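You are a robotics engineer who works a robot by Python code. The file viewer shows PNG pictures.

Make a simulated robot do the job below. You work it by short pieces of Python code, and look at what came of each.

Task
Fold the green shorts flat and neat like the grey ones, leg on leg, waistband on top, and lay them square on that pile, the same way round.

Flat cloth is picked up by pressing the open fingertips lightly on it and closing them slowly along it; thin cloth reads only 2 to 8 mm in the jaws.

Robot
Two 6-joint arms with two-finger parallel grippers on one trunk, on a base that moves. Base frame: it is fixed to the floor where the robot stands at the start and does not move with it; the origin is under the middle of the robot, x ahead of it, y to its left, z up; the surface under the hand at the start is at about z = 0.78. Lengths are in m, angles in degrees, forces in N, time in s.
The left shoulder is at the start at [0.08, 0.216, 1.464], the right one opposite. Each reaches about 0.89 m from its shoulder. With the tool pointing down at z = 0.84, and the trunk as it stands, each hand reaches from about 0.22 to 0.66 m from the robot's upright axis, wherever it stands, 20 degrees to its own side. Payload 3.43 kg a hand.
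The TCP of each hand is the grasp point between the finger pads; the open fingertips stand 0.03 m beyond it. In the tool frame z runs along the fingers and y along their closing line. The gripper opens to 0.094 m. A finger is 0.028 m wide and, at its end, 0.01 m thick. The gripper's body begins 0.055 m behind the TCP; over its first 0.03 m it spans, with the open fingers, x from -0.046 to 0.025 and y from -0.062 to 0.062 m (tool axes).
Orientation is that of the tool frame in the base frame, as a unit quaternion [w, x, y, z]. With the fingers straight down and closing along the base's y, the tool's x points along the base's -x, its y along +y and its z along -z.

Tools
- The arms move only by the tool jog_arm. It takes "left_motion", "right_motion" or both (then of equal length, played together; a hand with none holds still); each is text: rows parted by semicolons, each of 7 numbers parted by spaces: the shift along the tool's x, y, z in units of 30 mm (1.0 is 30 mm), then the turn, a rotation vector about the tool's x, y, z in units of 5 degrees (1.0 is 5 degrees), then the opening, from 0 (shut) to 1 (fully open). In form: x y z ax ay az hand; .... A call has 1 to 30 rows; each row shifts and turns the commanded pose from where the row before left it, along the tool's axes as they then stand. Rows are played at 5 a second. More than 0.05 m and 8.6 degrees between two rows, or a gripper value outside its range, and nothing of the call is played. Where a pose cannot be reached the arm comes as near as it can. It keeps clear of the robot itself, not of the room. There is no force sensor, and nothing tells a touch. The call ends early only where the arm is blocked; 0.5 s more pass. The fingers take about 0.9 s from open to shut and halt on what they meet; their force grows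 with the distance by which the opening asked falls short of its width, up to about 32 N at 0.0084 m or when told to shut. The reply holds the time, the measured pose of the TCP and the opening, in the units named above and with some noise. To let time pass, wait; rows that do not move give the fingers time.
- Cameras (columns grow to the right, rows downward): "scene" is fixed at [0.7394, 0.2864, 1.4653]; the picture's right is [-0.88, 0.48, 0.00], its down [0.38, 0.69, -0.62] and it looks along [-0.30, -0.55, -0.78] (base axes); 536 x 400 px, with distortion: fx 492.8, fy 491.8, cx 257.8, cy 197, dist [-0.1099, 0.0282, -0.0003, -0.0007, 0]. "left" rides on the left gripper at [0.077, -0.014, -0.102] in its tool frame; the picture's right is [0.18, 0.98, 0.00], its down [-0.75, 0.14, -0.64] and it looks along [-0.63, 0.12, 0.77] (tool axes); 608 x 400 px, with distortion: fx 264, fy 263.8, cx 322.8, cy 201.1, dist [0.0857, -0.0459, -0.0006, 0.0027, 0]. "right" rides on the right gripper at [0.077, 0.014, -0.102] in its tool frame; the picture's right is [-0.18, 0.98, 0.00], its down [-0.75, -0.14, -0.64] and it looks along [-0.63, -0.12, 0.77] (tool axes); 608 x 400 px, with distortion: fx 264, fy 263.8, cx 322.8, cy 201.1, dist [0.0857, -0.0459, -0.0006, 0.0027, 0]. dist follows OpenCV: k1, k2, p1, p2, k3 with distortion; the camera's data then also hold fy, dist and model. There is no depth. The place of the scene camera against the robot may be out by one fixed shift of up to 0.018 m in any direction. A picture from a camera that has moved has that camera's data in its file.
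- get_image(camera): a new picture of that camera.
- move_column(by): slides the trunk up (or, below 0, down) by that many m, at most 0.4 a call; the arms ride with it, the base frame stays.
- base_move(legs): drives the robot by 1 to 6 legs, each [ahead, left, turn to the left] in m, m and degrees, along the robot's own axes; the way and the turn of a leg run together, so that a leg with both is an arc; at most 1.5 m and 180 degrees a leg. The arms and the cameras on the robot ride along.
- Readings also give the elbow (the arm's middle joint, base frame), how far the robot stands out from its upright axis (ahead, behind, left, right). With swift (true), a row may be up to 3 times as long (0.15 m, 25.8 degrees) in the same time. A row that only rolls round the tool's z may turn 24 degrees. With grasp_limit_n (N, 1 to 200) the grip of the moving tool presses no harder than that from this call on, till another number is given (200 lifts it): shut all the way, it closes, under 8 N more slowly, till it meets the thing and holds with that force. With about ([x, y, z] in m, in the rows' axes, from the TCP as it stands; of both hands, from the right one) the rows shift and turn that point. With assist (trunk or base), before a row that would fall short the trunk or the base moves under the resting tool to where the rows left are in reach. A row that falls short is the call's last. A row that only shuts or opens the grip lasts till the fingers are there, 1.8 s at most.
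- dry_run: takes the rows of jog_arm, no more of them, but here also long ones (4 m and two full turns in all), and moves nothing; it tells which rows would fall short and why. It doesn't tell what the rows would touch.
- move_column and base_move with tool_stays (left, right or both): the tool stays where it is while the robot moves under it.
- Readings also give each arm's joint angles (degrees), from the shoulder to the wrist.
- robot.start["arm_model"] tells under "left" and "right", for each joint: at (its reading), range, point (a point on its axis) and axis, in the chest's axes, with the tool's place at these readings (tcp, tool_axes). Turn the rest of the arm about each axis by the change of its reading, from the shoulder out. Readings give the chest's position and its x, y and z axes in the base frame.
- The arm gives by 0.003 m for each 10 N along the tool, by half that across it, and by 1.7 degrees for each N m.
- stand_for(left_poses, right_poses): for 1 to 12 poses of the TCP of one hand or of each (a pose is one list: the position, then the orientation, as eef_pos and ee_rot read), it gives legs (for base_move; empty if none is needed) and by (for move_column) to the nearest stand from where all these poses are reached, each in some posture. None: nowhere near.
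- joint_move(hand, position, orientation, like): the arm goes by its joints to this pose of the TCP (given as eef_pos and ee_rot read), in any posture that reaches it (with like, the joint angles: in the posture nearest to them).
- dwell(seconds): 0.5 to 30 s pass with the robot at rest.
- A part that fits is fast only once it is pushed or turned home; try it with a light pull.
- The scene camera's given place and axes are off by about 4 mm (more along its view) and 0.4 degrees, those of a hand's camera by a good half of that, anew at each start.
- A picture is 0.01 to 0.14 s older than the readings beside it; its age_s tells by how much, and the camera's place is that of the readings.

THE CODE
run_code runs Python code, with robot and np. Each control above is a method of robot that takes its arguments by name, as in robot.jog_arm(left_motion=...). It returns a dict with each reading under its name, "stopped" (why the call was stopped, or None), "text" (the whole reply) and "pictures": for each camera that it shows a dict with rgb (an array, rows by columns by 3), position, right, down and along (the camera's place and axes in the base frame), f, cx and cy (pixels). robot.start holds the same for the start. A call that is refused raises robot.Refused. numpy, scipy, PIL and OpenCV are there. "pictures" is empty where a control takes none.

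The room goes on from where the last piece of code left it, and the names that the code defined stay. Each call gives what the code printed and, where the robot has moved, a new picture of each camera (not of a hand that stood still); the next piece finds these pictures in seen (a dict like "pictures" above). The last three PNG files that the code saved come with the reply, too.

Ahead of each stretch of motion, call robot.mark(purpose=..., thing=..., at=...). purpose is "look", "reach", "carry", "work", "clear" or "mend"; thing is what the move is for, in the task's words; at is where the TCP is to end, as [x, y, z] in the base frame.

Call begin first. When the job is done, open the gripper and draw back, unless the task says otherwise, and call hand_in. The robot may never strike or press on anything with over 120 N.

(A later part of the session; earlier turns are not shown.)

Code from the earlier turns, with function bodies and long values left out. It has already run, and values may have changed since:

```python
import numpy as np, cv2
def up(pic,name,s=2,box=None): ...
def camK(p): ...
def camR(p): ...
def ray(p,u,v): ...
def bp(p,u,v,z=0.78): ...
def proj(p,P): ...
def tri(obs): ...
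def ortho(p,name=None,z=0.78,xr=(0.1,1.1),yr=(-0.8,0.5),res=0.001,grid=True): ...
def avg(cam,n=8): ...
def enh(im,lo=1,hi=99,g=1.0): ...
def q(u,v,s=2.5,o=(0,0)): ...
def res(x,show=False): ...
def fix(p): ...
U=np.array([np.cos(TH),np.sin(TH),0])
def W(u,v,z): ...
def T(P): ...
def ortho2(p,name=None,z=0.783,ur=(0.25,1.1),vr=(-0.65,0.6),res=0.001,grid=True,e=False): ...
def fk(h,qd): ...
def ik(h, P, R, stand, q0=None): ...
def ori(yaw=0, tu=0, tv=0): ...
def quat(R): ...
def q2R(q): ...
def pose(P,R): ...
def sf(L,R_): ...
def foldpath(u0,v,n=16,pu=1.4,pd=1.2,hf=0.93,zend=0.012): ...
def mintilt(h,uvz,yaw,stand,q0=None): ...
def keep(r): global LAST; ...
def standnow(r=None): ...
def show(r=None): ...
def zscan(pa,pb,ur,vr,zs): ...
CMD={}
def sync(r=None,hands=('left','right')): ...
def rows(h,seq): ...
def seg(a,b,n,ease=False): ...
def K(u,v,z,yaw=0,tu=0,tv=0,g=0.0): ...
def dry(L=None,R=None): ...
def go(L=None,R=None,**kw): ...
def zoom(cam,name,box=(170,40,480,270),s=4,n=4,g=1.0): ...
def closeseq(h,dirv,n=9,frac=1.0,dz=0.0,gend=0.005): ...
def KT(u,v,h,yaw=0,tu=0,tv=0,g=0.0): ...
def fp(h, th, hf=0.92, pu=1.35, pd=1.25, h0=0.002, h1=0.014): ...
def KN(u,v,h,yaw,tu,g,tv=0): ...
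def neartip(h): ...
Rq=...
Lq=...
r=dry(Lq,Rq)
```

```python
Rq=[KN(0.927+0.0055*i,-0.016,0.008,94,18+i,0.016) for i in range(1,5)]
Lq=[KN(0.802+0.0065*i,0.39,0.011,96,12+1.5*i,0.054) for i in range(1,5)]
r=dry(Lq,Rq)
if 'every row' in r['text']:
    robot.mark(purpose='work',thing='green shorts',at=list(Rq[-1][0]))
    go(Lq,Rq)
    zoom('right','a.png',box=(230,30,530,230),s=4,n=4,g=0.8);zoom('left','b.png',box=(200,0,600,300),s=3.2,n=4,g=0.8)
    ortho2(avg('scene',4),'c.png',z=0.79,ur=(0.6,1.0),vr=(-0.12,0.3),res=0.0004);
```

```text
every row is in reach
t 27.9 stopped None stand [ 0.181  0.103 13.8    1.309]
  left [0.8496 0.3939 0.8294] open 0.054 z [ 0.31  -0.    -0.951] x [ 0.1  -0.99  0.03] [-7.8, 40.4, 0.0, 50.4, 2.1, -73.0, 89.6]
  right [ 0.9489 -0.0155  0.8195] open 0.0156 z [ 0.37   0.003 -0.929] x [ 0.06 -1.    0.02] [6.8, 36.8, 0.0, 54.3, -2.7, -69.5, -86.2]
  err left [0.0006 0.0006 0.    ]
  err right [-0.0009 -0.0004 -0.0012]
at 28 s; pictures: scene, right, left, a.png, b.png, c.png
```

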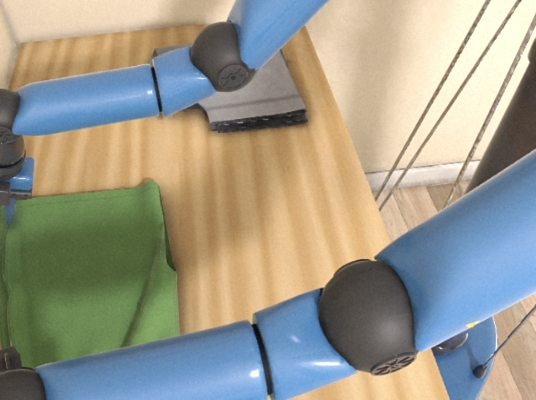

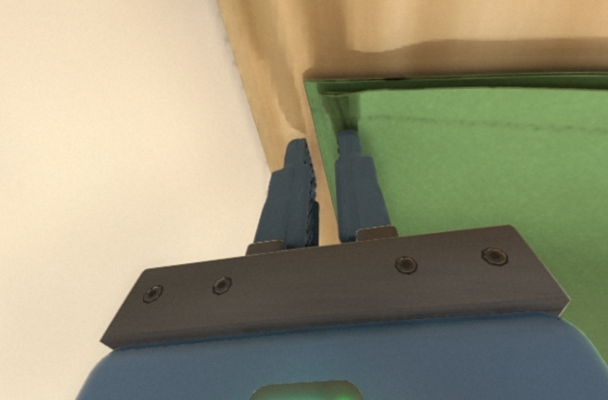

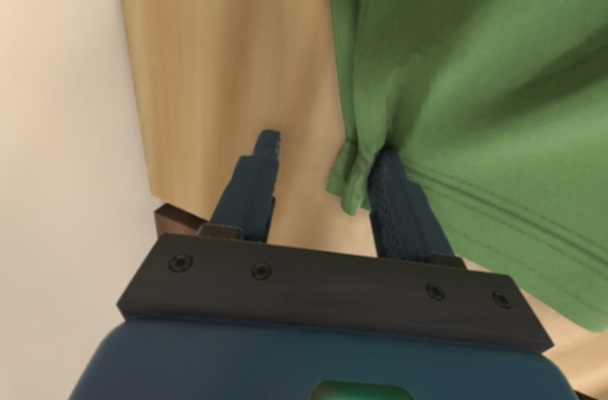

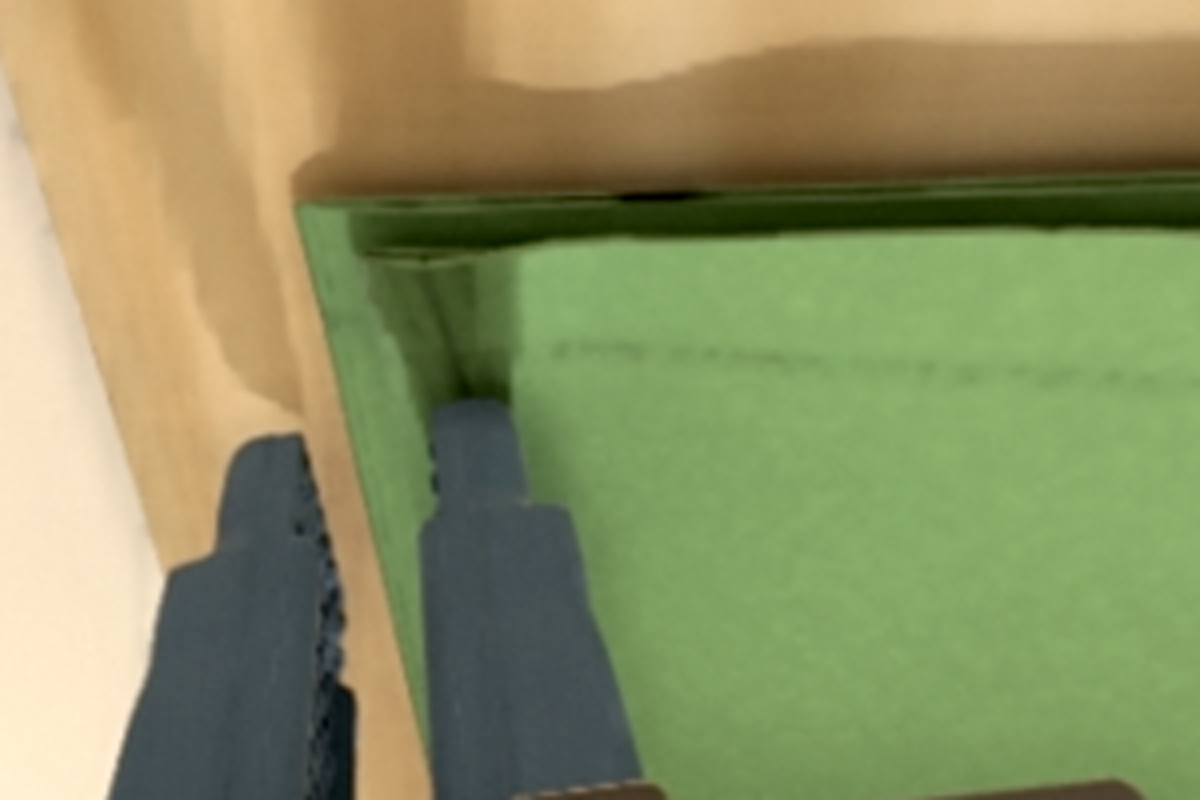

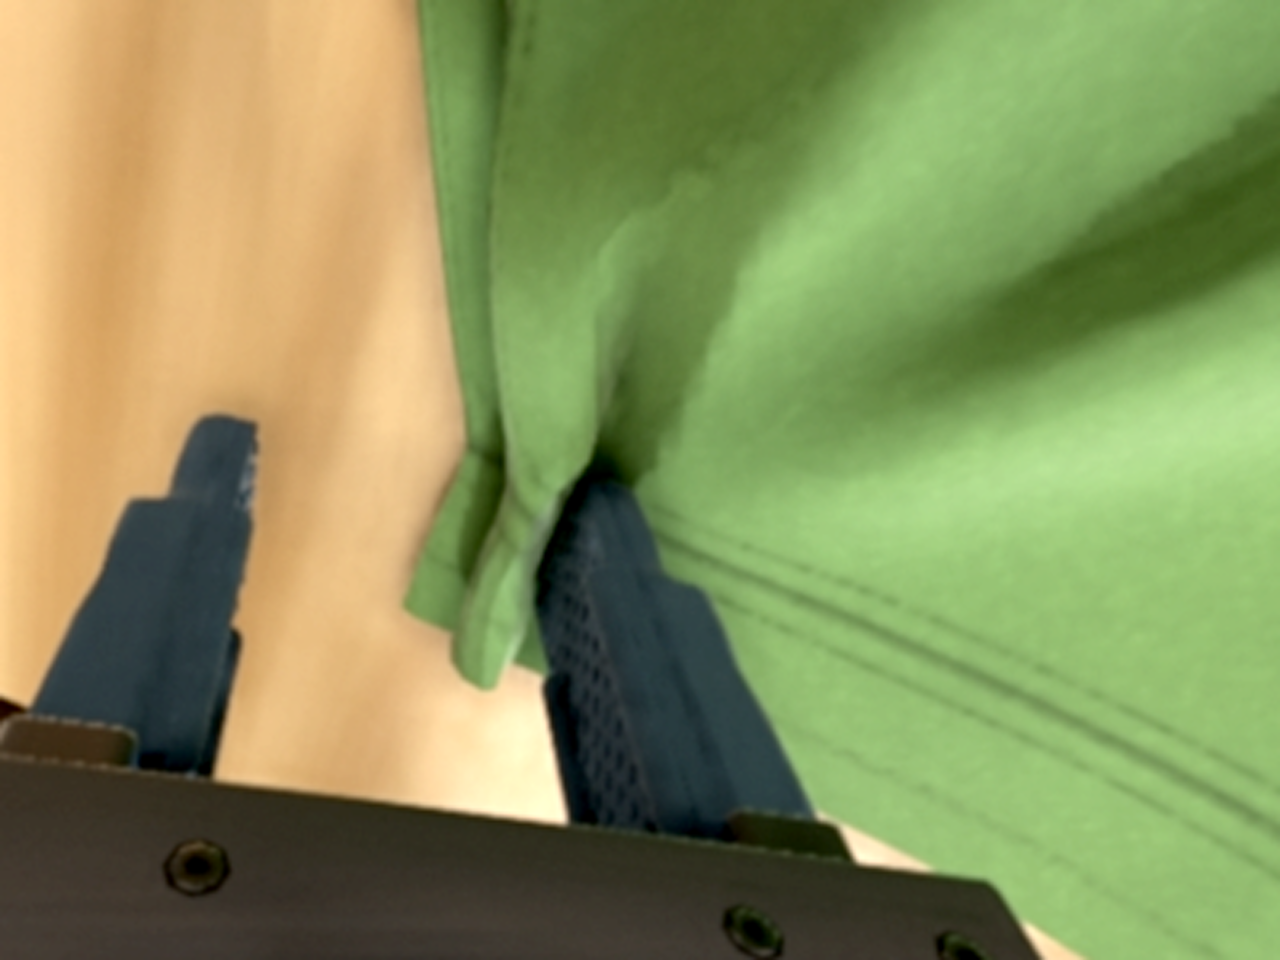

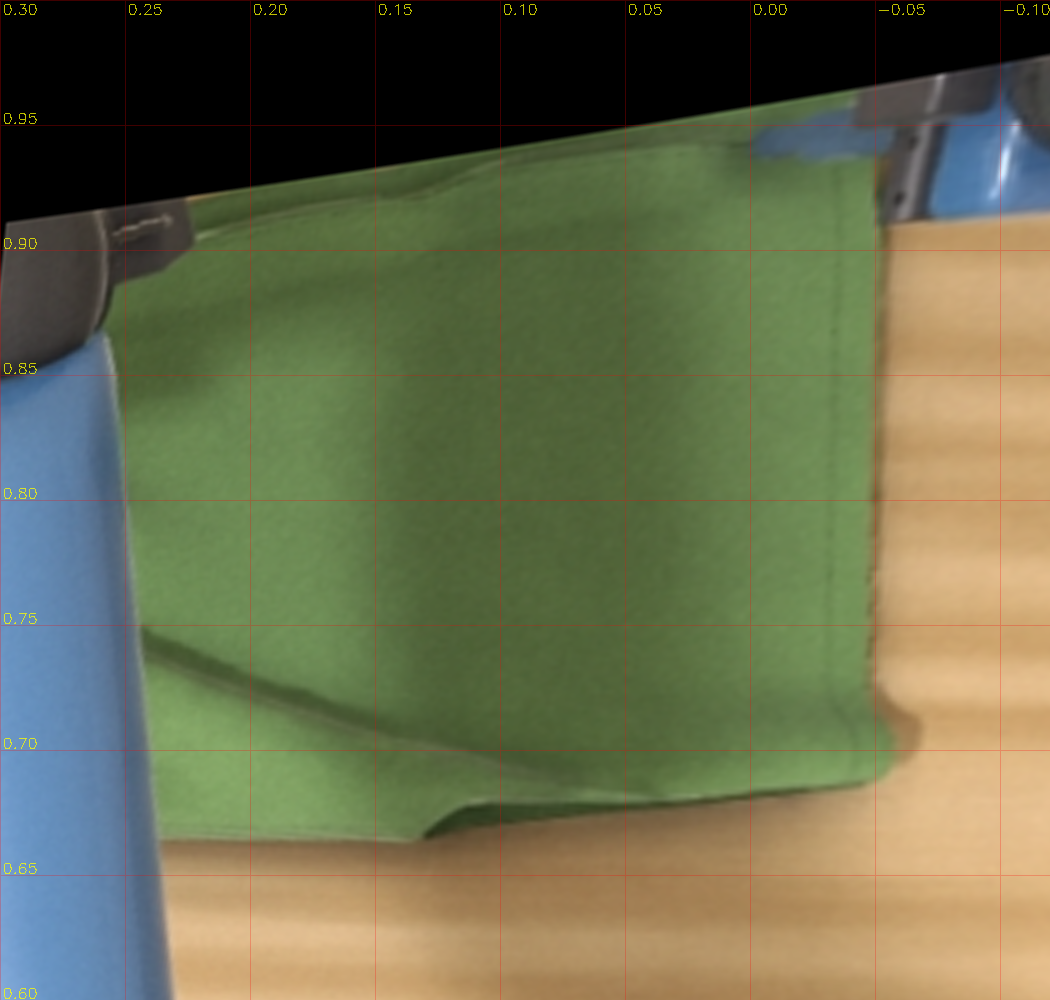

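```python
def segd(a,b,c,d,n=14):
    s=np.linspace(0,1,n)[:,None];A=a+(b-a)*s;B=c+(d-c)*s
    return np.min(np.linalg.norm(A[:,None]-B[None],axis=2))
def caps(h,P,R,pts):
    Pt=T(P);ax=[T(R[:,i]) for i in range(3)]
    cam=Pt+ax[0]*0.085+ax[1]*(-0.014 if h=='left' else 0.014)-ax[2]*0.108
    b=Pt-ax[2]*0.08-ax[0]*0.008
    return [(pts[1],pts[3],0.055),(pts[3],pts[4],0.048),(pts[4],pts[5],0.045),(pts[5],Pt-ax[2]*0.11,0.05),(b-ax[1]*0.035,b+ax[1]*0.035,0.04),(cam,cam,0.025)]
def check(Lp,Rp,stand):
    ql,el,al,pl=ik('left',Lp[0],Lp[1],stand);qr,er,ar,pr=ik('right',Rp[0],Rp[1],stand)
    ok=max(el,er)<0.001 and max(al,ar)<0.5
    c=min(segd(a,b,c_,d)-r1-r2 for a,b,r1 in caps('left',Lp[0],Lp[1],pl)[:4] for c_,d,r2 in caps('right',Rp[0],Rp[1],pr))
    return ok,round(c,3),ql.round(0),qr.round(0),pl,pr
res_=[]
for vb in [0.15,0.22,0.28,0.34]:
  for hd in [-20,-30,-40,-50]:
    for cz in [1.31,1.37]:
      for tu in [0,12]:
        ok,c,ql,qr,_,_=check(KT(0.895,0.157,0.005),KT(0.69,0.157,0.005,0,tu),(0.175,vb,hd,cz))
        if ok and min(ql[3],qr[3])>18: print(vb,hd,cz,tu,c,ql[[0,3,5]],qr[[0,3,5]])
print(sf([pose(*KT(0.895,0.157,0.005)[:2])],[pose(*KT(0.69,0.157,0.005)[:2])]))
```

```text
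0.15 -20 1.31 0 -0.035 [  4.  41. -86.] [-45.  56. -93.]
0.15 -20 1.31 12 -0.02 [  4.  41. -86.] [-47.  70. -87.]
0.15 -30 1.31 0 -0.044 [ 16.  58. -94.] [-53.  38. -84.]
0.15 -30 1.31 12 -0.035 [ 16.  58. -94.] [-55.  58. -82.]
0.15 -30 1.37 12 -0.016 [ 16.  42. -81.] [-55.  43. -69.]
0.15 -40 1.31 12 -0.048 [ 28.  68. -98.] [-62.  44. -76.]
0.15 -50 1.31 12 -0.064 [  42.   75. -100.] [-70.  19. -63.]
0.22 -30 1.31 0 -0.021 [  9.  49. -89.] [-46.  51. -90.]
0.22 -30 1.31 12 -0.005 [  9.  49. -89.] [-48.  67. -86.]
0.22 -30 1.37 0 -0.002 [  9.  26. -73.] [-46.  31. -75.]
0.22 -30 1.37 12 0.021 [  9.  26. -73.] [-48.  54. -74.]
0.22 -40 1.31 0 -0.029 [ 21.  62. -95.] [-55.  28. -80.]
0.22 -40 1.31 12 -0.017 [ 21.  62. -95.] [-56.  55. -80.]
0.22 -40 1.37 12 -0.007 [ 21.  48. -83.] [-56.  38. -66.]
0.22 -50 1.31 12 -0.031 [ 34.  71. -99.] [-63.  39. -73.]
0.28 -30 1.31 0 -0.001 [  4.  34. -82.] [-41.  57. -93.]
0.28 -30 1.31 12 0.021 [  4.  34. -82.] [-42.  72. -87.]
0.28 -40 1.31 0 -0.01 [ 16.  53. -92.] [-49.  39. -85.]
0.28 -40 1.31 12 0.007 [ 16.  53. -92.] [-50.  60. -82.]
0.28 -40 1.37 12 0.021 [ 16.  35. -77.] [-50.  45. -70.]
0.28 -50 1.31 12 -0.006 [ 28.  65. -96.] [-58.  46. -76.]
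0.34 -40 1.31 0 0.008 [ 10.  39. -85.] [-43.  43. -87.]
0.34 -40 1.31 12 0.03 [ 10.  39. -85.] [-44.  63. -83.]
0.34 -50 1.31 12 0.018 [ 23.  55. -92.] [-52.  48. -77.]
0.34 -50 1.37 12 0.028 [ 23.  39. -79.] [-52.  24. -59.]
None
at 28 s; pictures: scene
```

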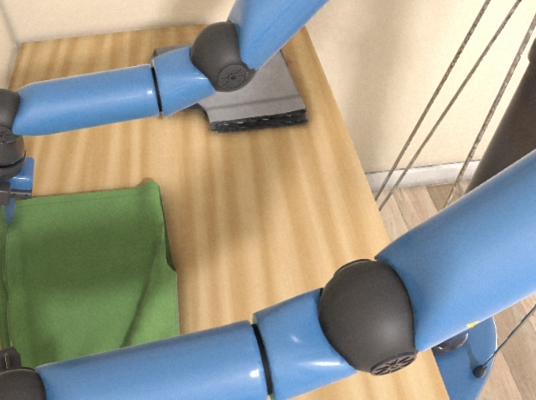

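```python
def sft(L,R_):
    o=sf(L,R_)
    if o is None: return None
    u,v,h,cz=standnow();p=np.array([u,v]);
    for a,l,t in o[0]:
        c,s=np.cos(np.radians(h)),np.sin(np.radians(h));p=p+np.array([c*a-s*l,s*a+c*l]);h+=t
    return (*p.round(3),round(h,1),round(cz+o[1],2))
for vL in [0.45,0.55,0.65,0.75,0.85,0.95]:
    print(vL,sft([pose(*KT(0.88,vL,0.1)[:2])],None),sft([pose(*KT(0.84,vL,0.1)[:2])],[pose(*KT(0.84,vL-0.43,0.1)[:2])]))
for tu in [0,12,25]:
  for uf in [0.895,0.87,0.84]:
    print(tu,uf,sft([pose(*KT(uf,0.157,0.005)[:2])],[pose(*KT(uf-0.205,0.157,0.005,0,tu)[:2])]))
print('pile',sft([pose(*KT(0.65,-0.435,0.035)[:2])],[pose(*KT(0.445,-0.448,0.035,0,12)[:2])]))
```

```text
0.45 (np.float64(0.163), np.float64(0.176), np.float64(-16.2), 1.31) None
0.55 (np.float64(0.163), np.float64(0.176), np.float64(-16.2), 1.21) None
0.65 None None
0.75 None None
0.85 (np.float64(0.148), np.float64(0.867), np.float64(-46.2), 1.31) None
0.95 (np.float64(0.221), np.float64(0.885), np.float64(-16.2), 1.31) None
0 0.895 None
0 0.87 (np.float64(0.144), np.float64(-0.061), np.float64(-1.2), 1.11)
0 0.84 None
12 0.895 None
12 0.87 None
12 0.84 (np.float64(0.181), np.float64(0.103), np.float64(-1.2), 1.21)
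25 0.895 None
25 0.87 None
25 0.84 (np.float64(0.181), np.float64(0.103), np.float64(-1.2), 1.21)
pile (np.float64(0.107), np.float64(-0.224), np.float64(-46.2), 1.31)
at 28 s; pictures: scene
```

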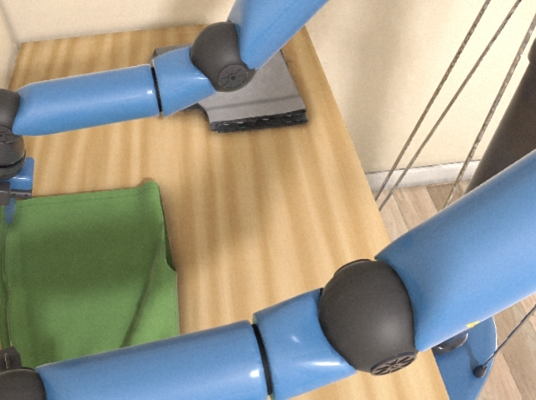

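```python
for stand in [(0.165,0.16,-22,1.31),(0.165,0.16,-22,1.35),(0.165,0.16,-28,1.35),(0.165,0.16,-28,1.38)]:
    for tu,tv in [(0,0),(15,0),(25,0),(15,15),(10,25),(20,25)]:
        ok,c,ql,qr,_,_=check(KT(0.895,0.157,0.005),KT(0.69,0.157,0.005,0,tu,tv),stand)
        print(stand,tu,tv,ok,c,ql[[0,3,5]],qr[[0,3,4,5]])
```

```text
(0.165, 0.16, -22, 1.31) 0 0 True -0.033 [  5.  38. -84.] [-45.  50.   0. -90.]
(0.165, 0.16, -22, 1.31) 15 0 True -0.01 [  5.  38. -84.] [-48.  69.  -6. -84.]
(0.165, 0.16, -22, 1.31) 25 0 True 0.015 [  5.  38. -84.] [-50.  77. -12. -76.]
(0.165, 0.16, -22, 1.31) 15 15 True 0.041 [  5.  38. -84.] [-42.  75.   9. -79.]
(0.165, 0.16, -22, 1.31) 10 25 True 0.07 [  5.  38. -84.] [-37.  71.  21. -80.]
(0.165, 0.16, -22, 1.31) 20 25 True 0.078 [  5.  38. -84.] [-38.  79.  17. -71.]
(0.165, 0.16, -22, 1.35) 0 0 True -0.0 [  5.  12. -67.] [-45.  39.   0. -81.]
(0.165, 0.16, -22, 1.35) 15 0 True 0.031 [  5.  12. -67.] [-48.  61.  -7. -76.]
(0.165, 0.16, -22, 1.35) 25 0 True 0.065 [  5.  12. -67.] [-50.  69. -12. -69.]
(0.165, 0.16, -22, 1.35) 15 15 True 0.071 [  5.  12. -67.] [-42.  67.   9. -72.]
(0.165, 0.16, -22, 1.35) 10 25 True 0.098 [  5.  12. -67.] [-37.  63.  22. -73.]
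(0.165, 0.16, -22, 1.35) 20 25 True 0.114 [  5.  12. -67.] [-38.  71.  18. -64.]
(0.165, 0.16, -28, 1.35) 0 0 True -0.031 [ 12.  38. -81.] [-50.  12.   0. -68.]
(0.165, 0.16, -28, 1.35) 15 0 True -0.005 [ 12.  38. -81.] [-52.  54.  -6. -73.]
(0.165, 0.16, -28, 1.35) 25 0 True 0.023 [ 12.  38. -81.] [-54.  63. -12. -67.]
(0.165, 0.16, -28, 1.35) 15 15 True 0.043 [ 12.  38. -81.] [-47.  60.  10. -70.]
(0.165, 0.16, -28, 1.35) 10 25 True 0.073 [ 12.  38. -81.] [-42.  55.  23. -70.]
(0.165, 0.16, -28, 1.35) 20 25 True 0.084 [ 12.  38. -81.] [-43.  65.  19. -63.]
(0.165, 0.16, -28, 1.38) 0 0 False 0.003 [ 12.  20. -69.] [-50.  12.   0. -61.]
(0.165, 0.16, -28, 1.38) 15 0 True 0.026 [ 12.  20. -69.] [-52.  45.  -7. -66.]
(0.165, 0.16, -28, 1.38) 25 0 True 0.06 [ 12.  20. -69.] [-54.  56. -12. -61.]
(0.165, 0.16, -28, 1.38) 15 15 True 0.065 [ 12.  20. -69.] [-47.  52.  10. -63.]
(0.165, 0.16, -28, 1.38) 10 25 True 0.093 [ 12.  20. -69.] [-42.  46.  24. -64.]
(0.165, 0.16, -28, 1.38) 20 25 True 0.109 [ 12.  20. -69.] [-43.  58.  20. -57.]
at 28 s; pictures: none, as the robot has not moved
```

```python
Lq=[KN(0.829,0.392,0.018,96,19,0.054),KN(0.835,0.394,0.022,96,20,0.054),KN(0.844,0.396,0.022,96,22,0.054),KN(0.853,0.397,0.020,96,24,0.054),KN(0.860,0.397,0.018,96,25,0.054),KN(0.862,0.397,0.03,96,25,0.054),KN(0.85,0.395,0.055,94,23,0.054)]
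Rq=[KN(0.949,-0.016,0.018,94,22,0.016),KN(0.944,-0.014,0.04,92,21,0.02)]
Rq+=seg(Rq[-1],KT(0.86,0.03,0.10,62,14,g=0.045),5)
r=dry(Lq,Rq)
if 'every row' in r['text']:
    robot.mark(purpose='work',thing='green shorts',at=list(Lq[-1][0]))
    go(Lq,Rq)
    A5={k:avg(k,3) for k in ['scene','right','left']}
    up(A5['right'],'a.png',2);up(A5['left'],'b.png',2)
    ortho2(A5['left'],'c.png',z=0.79,ur=(0.6,1.0),vr=(0.2,0.5),res=0.0004);
```

```text
every row is in reach
t 29.8 stopped None stand [ 0.181  0.103 13.8    1.309]
  left [0.8672 0.3976 0.8752] open 0.0537 z [ 0.389  0.002 -0.921] x [ 0.06 -1.    0.02] [-7.5, 40.4, 0.0, 57.5, 2.5, -75.1, 87.3]
  right [0.8509 0.0291 0.9084] open 0.0444 z [ 0.241 -0.002 -0.971] x [-0.46 -0.88 -0.11] [0.6, 27.5, 0.0, 87.9, -3.4, -101.8, -49.7]
  err left [-0.0004  0.0004  0.0001]
  err right [-0.0019 -0.0009 -0.0007]
at 30 s; pictures: scene, right, left, a.png, b.png, c.png
```

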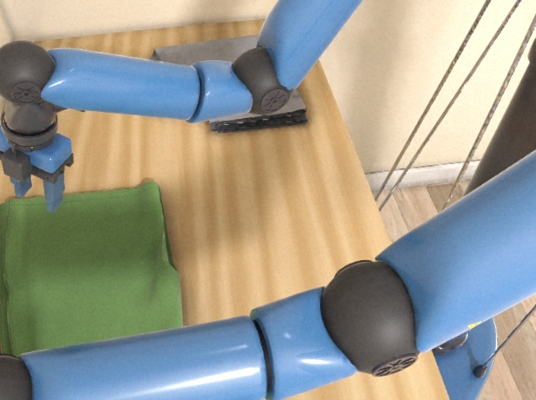

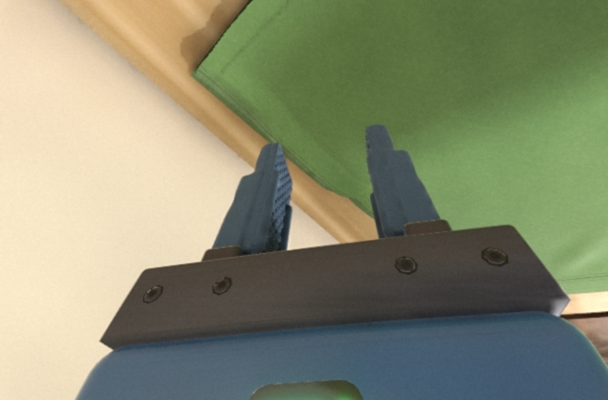

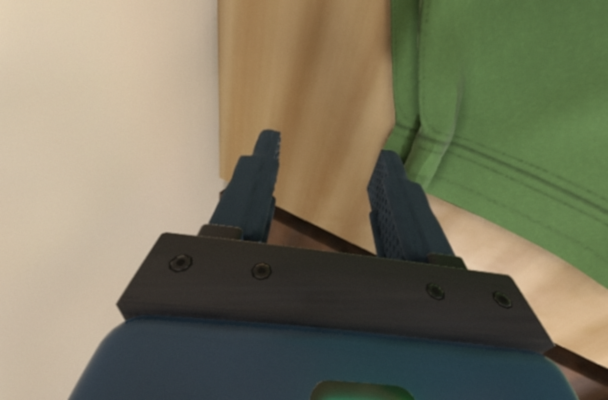

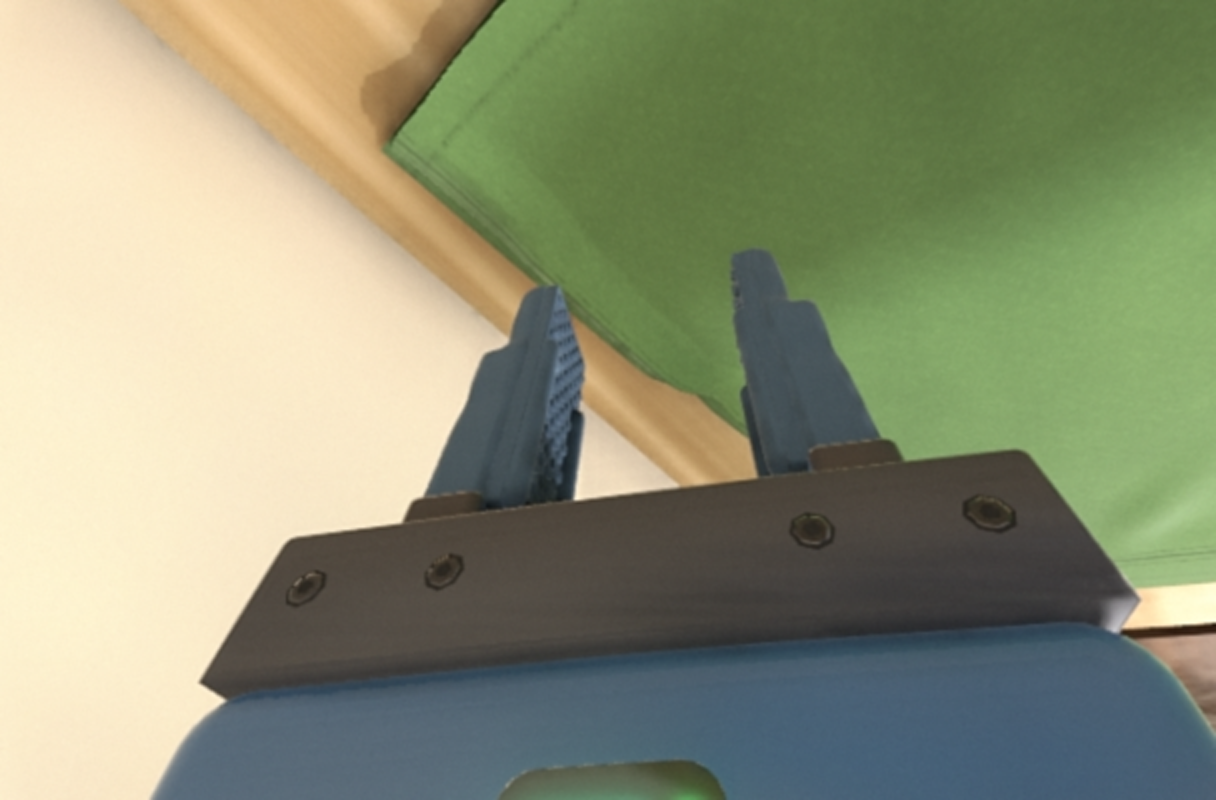

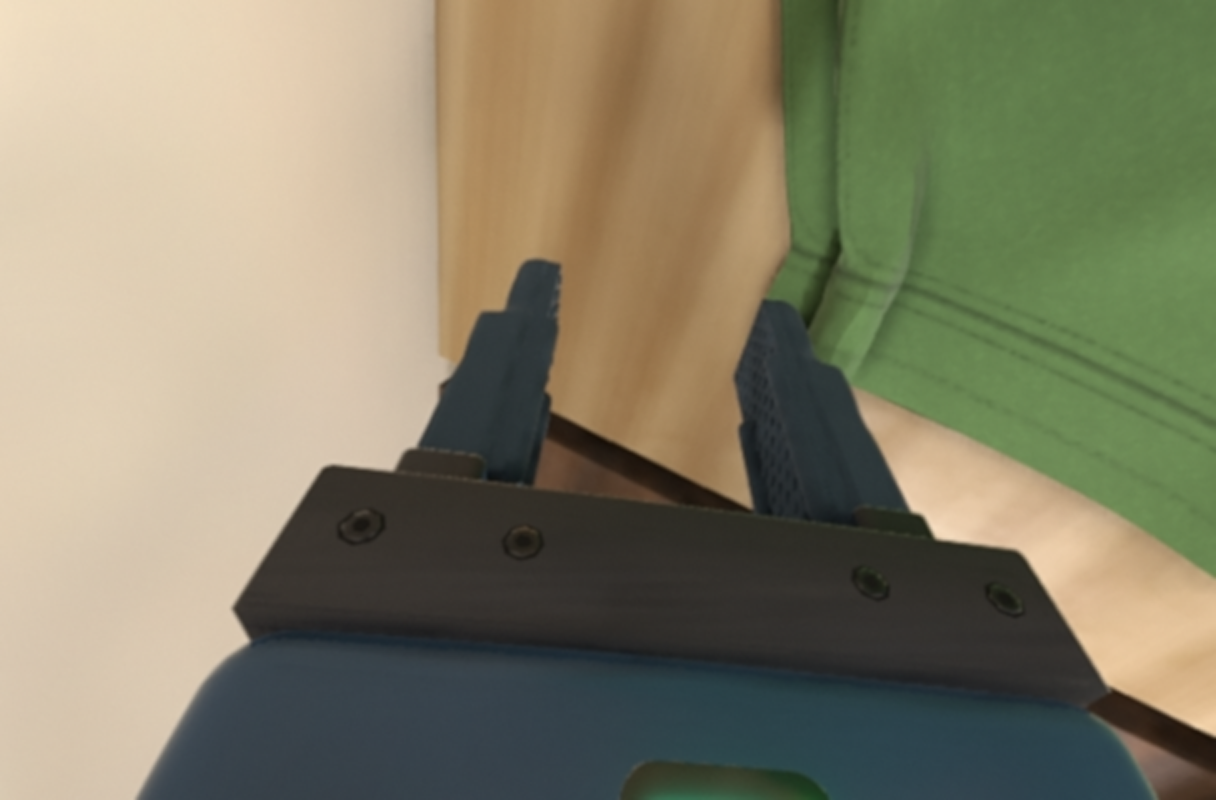

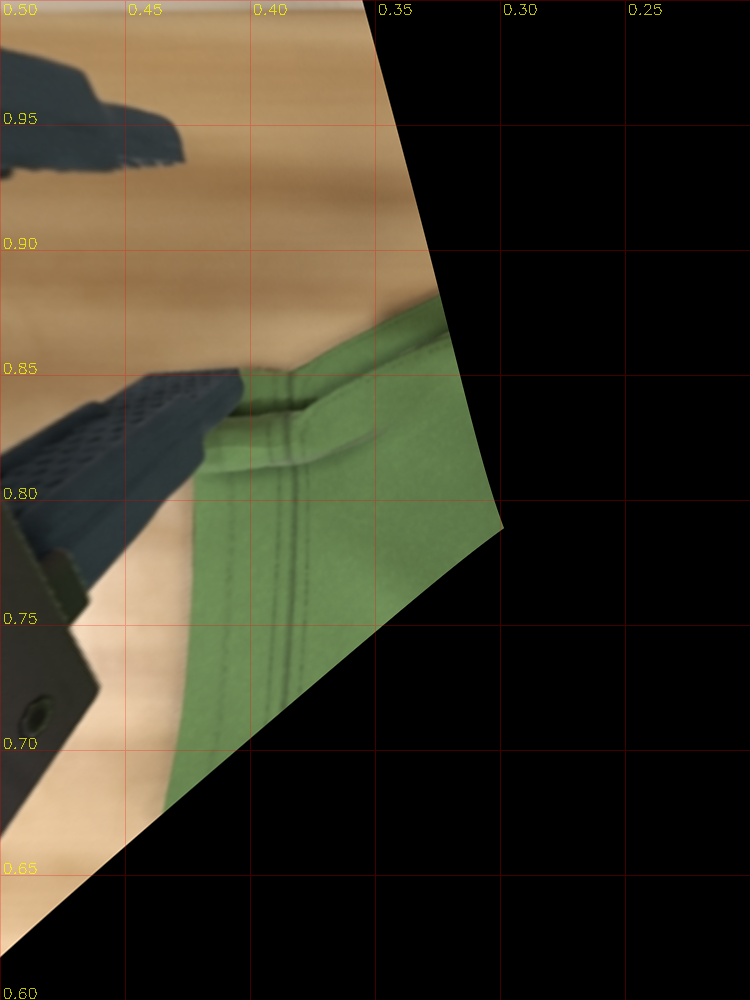

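```python
def leg_to(u,v,hd,r=None):
    u0,v0,h0,_=standnow(r);th=np.radians(hd-h0);c,s=np.cos(np.radians(h0)),np.sin(np.radians(h0))
    d=np.array([c*(u-u0)+s*(v-v0),-s*(u-u0)+c*(v-v0)])
    if abs(th)>1e-4:
        Vm=np.array([[np.sin(th),-(1-np.cos(th))],[1-np.cos(th),np.sin(th)]])/th;d=np.linalg.solve(Vm,d)
    return [float(d[0]),float(d[1]),float(hd-h0)]
Lp=KT(0.875,0.37,0.11,40,20,g=0.08);Rp=KT(0.735,0.125,0.075,15,14,g=0.08)
s0=np.array(standnow());s1=np.array([0.165,0.16,-24,s0[3]])
for a in np.linspace(0,1,5):
    ok,c,ql,qr,_,_=check(Lp,Rp,tuple(s0+(s1-s0)*a));print(ok,c,ql,qr)
Lq=seg(CMD['left'],Lp,7,True);Rq=seg(CMD['right'],Rp,7)
dry(Lq,Rq);print(leg_to(*s1[:3]))
```

```text
True 0.142 [-10.  42.   0.  62.   1. -85.  36.] [ -16.   15.    0.  103.   -7. -106.   12.]
True 0.143 [ -1.  36.   0.  74.   1. -90.  37.] [ -24.   20.    0.   96.   -7. -103.   11.]
True 0.14 [  8.  31.   0.  83.   1. -94.  37.] [ -31.   25.    0.   87.   -6. -100.    9.]
True 0.136 [ 19.  27.   0.  90.   1. -97.  36.] [-38.  31.   0.  78.  -5. -96.   7.]
True 0.13 [ 30.  23.   0.  96.   2. -99.  35.] [-44.  37.   0.  68.  -5. -91.   5.]
every row is in reach
[-0.021500082798122436, 0.056634829106219885, -37.8]
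at 30 s; pictures: scene
```

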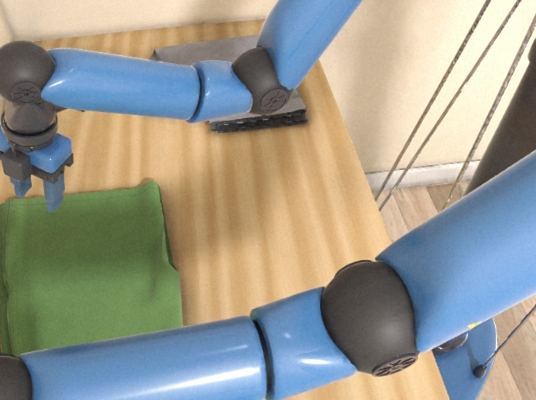

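```python
robot.mark(purpose='reach',thing='green shorts',at=list(KT(0.695,0.157,0.005)[0]))
r=go(Lq,Rq)
if not r['stopped']:
    r=keep(robot.base_move(legs=[leg_to(0.165,0.16,-24)],tool_stays='both'));show();sync()
    A6={k:avg(k,3) for k in ['scene','right','left']}
    ortho2(A6['scene'],'a.png',z=0.788,ur=(0.58,1.0),vr=(-0.12,0.35),res=0.0004)
    ortho2(A6['right'],'b.png',z=0.788,ur=(0.58,1.0),vr=(-0.12,0.47),res=0.0005)
    ortho2(A6['left'],'c.png',z=0.788,ur=(0.58,1.0),vr=(-0.02,0.5),res=0.0005);
```

```text
Traceback (most recent call last):
  File "code30", line 3, in <module>
    r=go(Lq,Rq)
  File "code11", line 31, in go
    r=keep(robot.jog_arm(**kw))
           ~~~~~~~~~~~~~^^^^^^
Refused: row 3 steps farther than a row can; nothing moved
at 30 s; pictures: scene
```

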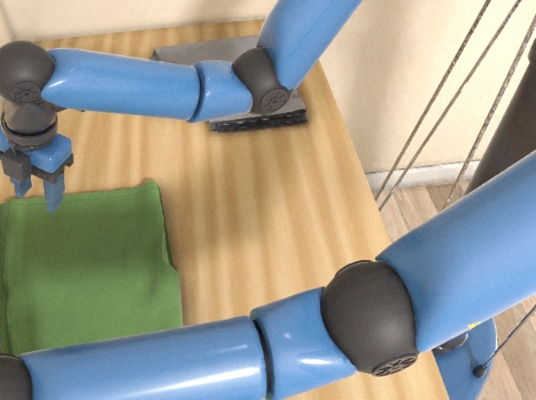

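```python
Lq=seg(CMD['left'],Lp,8);Rq=seg(CMD['right'],Rp,8)
robot.mark(purpose='reach',thing='green shorts',at=list(KT(0.695,0.157,0.005)[0]))
r=go(Lq,Rq)
if not r['stopped']:
    r=keep(robot.base_move(legs=[leg_to(0.165,0.16,-24)],tool_stays='both'));show();sync()
    A6={k:avg(k,3) for k in ['scene','right','left']}
    ortho2(A6['scene'],'a.png',z=0.788,ur=(0.58,1.0),vr=(-0.12,0.35),res=0.0004)
    ortho2(A6['right'],'b.png',z=0.788,ur=(0.58,1.0),vr=(-0.12,0.47),res=0.0005)
    ortho2(A6['left'],'c.png',z=0.788,ur=(0.58,1.0),vr=(-0.02,0.5),res=0.0005);
```

```text
t 31.7 stopped None stand [ 0.181  0.103 13.8    1.309]
  left [0.8644 0.3702 0.9175] open 0.0801 z [ 0.345  0.005 -0.939] x [-0.72 -0.64 -0.27] [-10.3, 42.0, 0.0, 62.9, 0.9, -84.8, 36.5]
  right [0.7267 0.1252 0.8834] open 0.0798 z [ 0.247 -0.004 -0.969] x [-0.94 -0.26 -0.24] [-16.3, 14.0, 0.0, 104.0, -7.5, -105.6, 12.5]
  err left [-0.0003  0.0002 -0.0007]
  err right [-0.001   0.0002 -0.0007]
t 37.7 stopped None stand [  0.167   0.16  -24.      1.309]
  left [0.8656 0.3682 0.9177] open 0.0801 z [ 0.34   0.005 -0.94 ] x [-0.72 -0.64 -0.26] [29.1, 22.8, 0.0, 96.3, 1.4, -99.2, 35.1]
  right [0.7275 0.123  0.8831] open 0.0798 z [ 0.241  0.    -0.97 ] x [-0.94 -0.25 -0.23] [-44.1, 36.0, 0.0, 68.6, -4.8, -91.5, 4.7]
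at 38 s; pictures: scene, right, left, a.png, b.png, c.png
```

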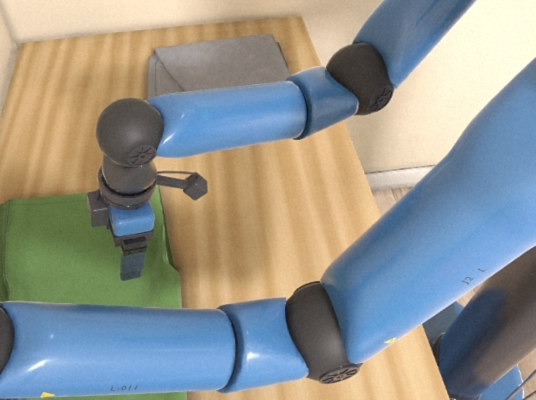

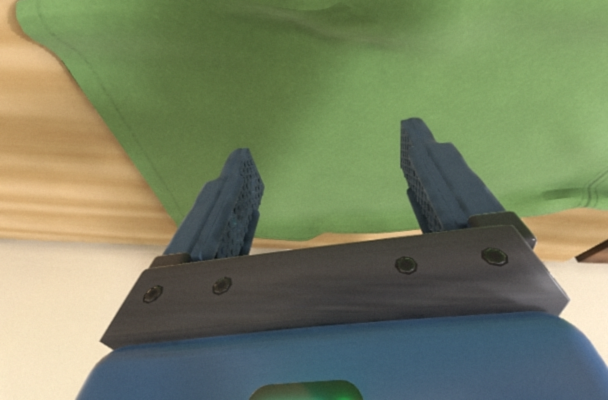

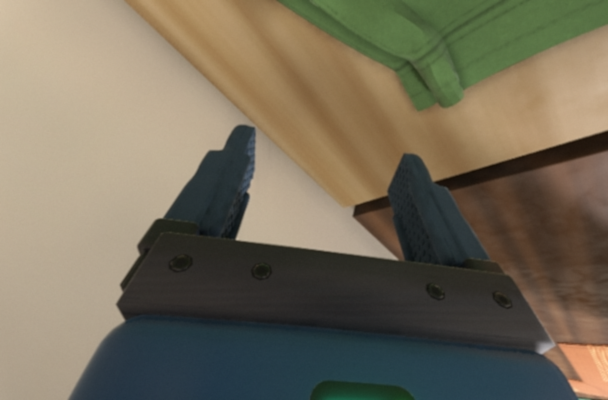

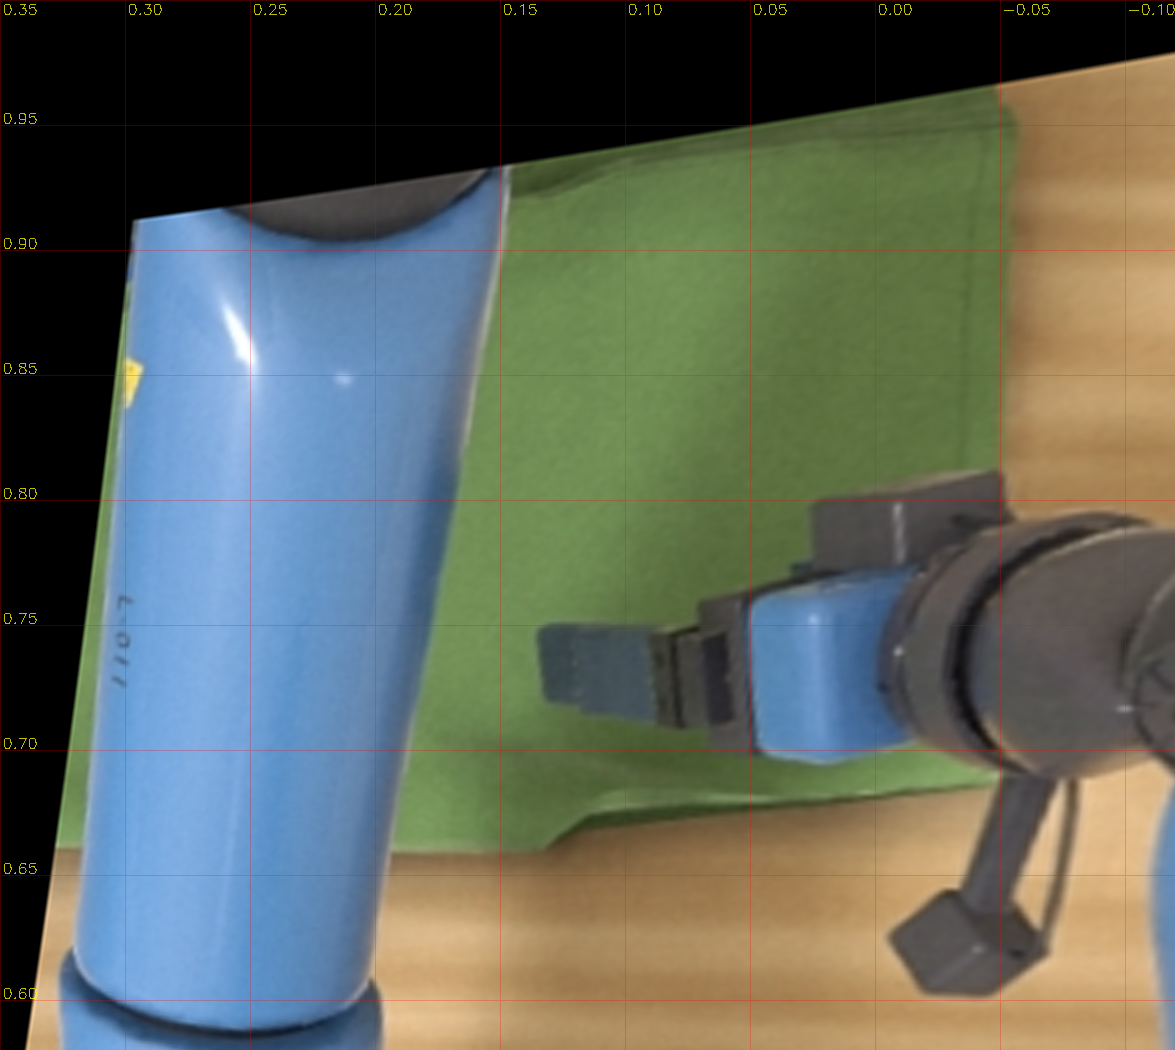

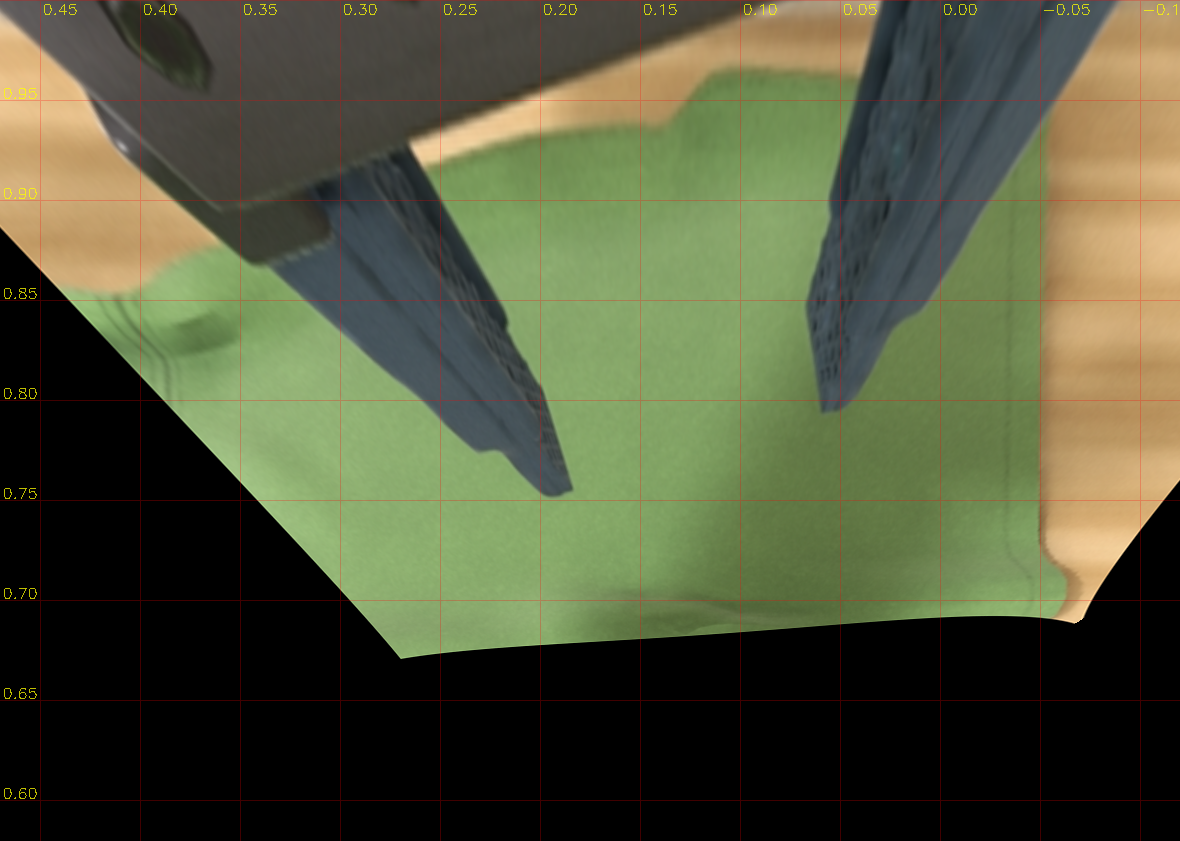

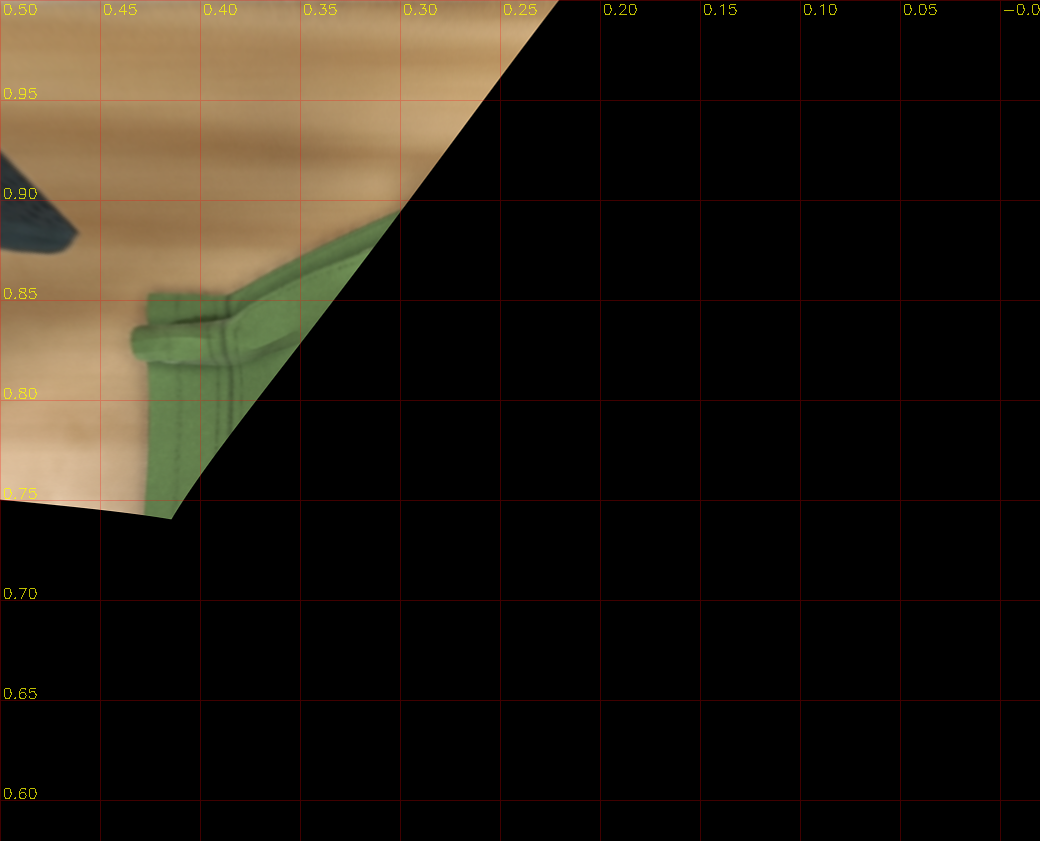

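```python
VF=0.156
CMD['right']=(*CMD['right'][:2],0.08);CMD['left']=(*CMD['left'][:2],0.08)
Rq=seg(CMD['right'],KT(0.70,VF,0.03,0,0,g=0.08),4)+[KT(0.70,VF,0.016,g=0.08),KT(0.70,VF,0.008,g=0.08),KT(0.70,VF,0.004,g=0.08)]
r=dry(None,Rq)
if 'every row' in r['text']:
    robot.mark(purpose='reach',thing='green shorts',at=list(Rq[-1][0]))
    go(None,Rq)
    zoom('right','a.png',box=(100,0,560,260),s=3,n=4,g=0.8)
```

```text
every row is in reach
t 39.5 stopped None stand [  0.167   0.159 -24.      1.309]
  left [0.8656 0.3681 0.9177] open 0.0801 z [ 0.34   0.005 -0.94 ] x [-0.72 -0.64 -0.26] [29.1, 22.8, 0.0, 96.3, 1.4, -99.1, 35.1]
  right [0.7006 0.1561 0.8154] open 0.0801 z [ 0.005 -0.003 -1.   ] x [-1.  0. -0.] [-46.4, 43.6, 0.0, 43.9, -0.3, -87.3, 22.4]
  err left [ 0.     -0.0001  0.    ]
  err right [0.0006 0.0001 0.0014]
at 40 s; pictures: scene, right, a.png
```

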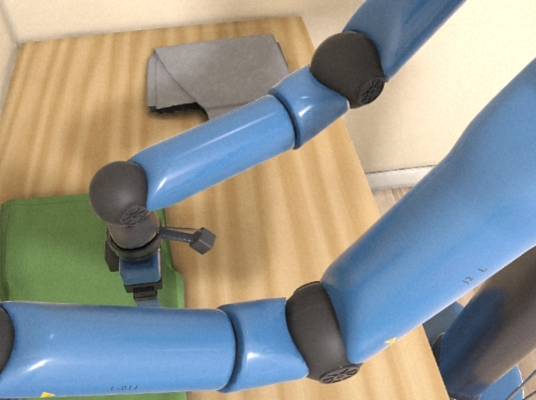

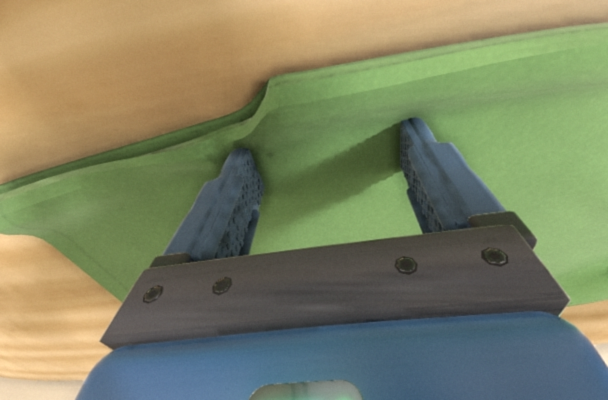

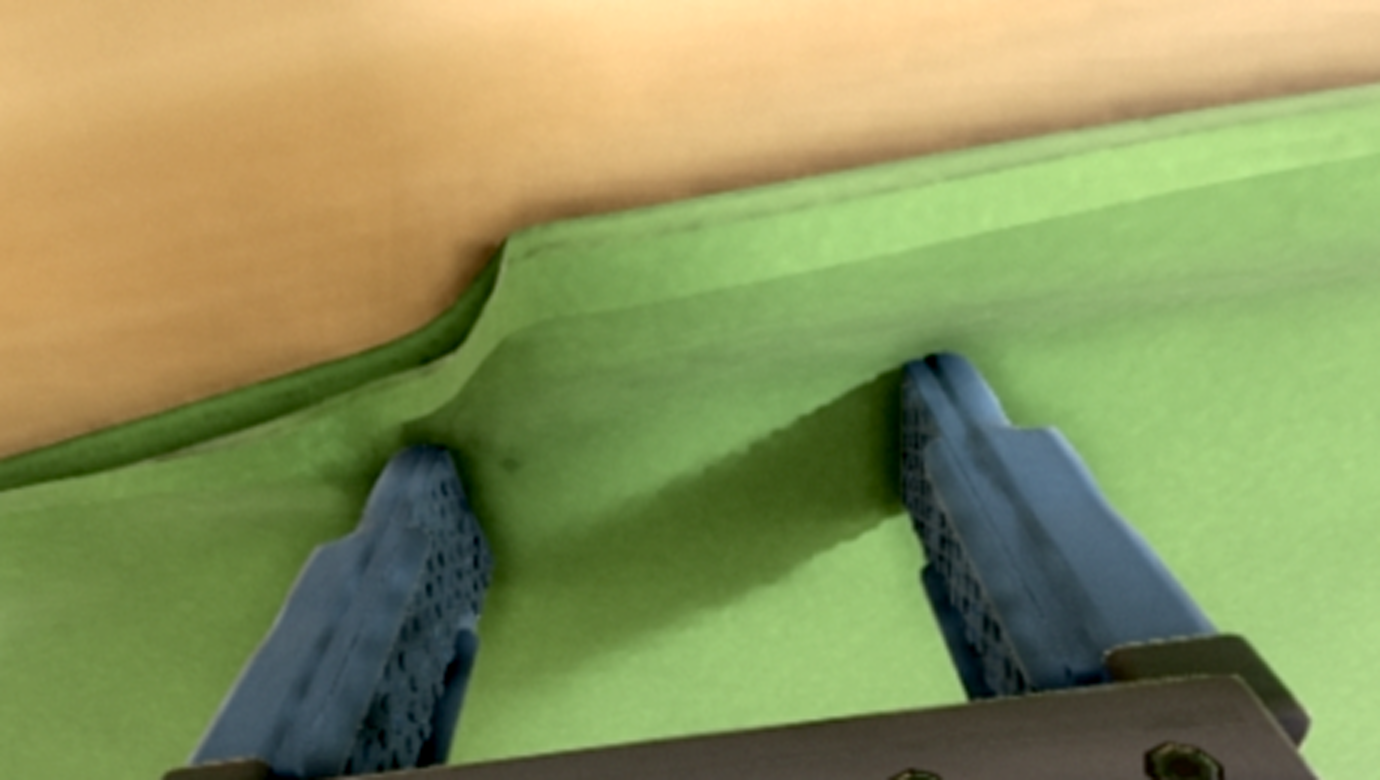

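```python
Rq=closeseq('right',U,n=12,frac=0,dz=-0.0008,gend=0.008)
go(None,Rq+[Rq[-1]])
zoom('right','a.png',box=(100,0,560,260),s=3,n=4,g=0.8)
ortho2(avg('scene',3),'b.png',z=0.788,ur=(0.58,1.0),vr=(-0.12,0.35),res=0.0005)
ortho2(avg('left',3),'c.png',z=0.788,ur=(0.68,1.0),vr=(0.2,0.5),res=0.0005);
```

```text
t 45.6 stopped None stand [  0.167   0.16  -24.      1.309]
  left [0.8655 0.3683 0.9178] open 0.0801 z [ 0.34   0.005 -0.94 ] x [-0.72 -0.64 -0.26] [29.1, 22.8, 0.0, 96.3, 1.4, -99.2, 35.1]
  right [0.7005 0.1563 0.8148] open 0.0123 z [ 0.004  0.003 -1.   ] x [-1.  0. -0.] [-46.3, 43.6, 0.0, 43.8, 0.0, -87.2, 22.4]
  err left [-0.0001  0.0002  0.0001]
  err right [0.0005 0.0003 0.0016]
at 46 s; pictures: scene, right, a.png, b.png, c.png
```

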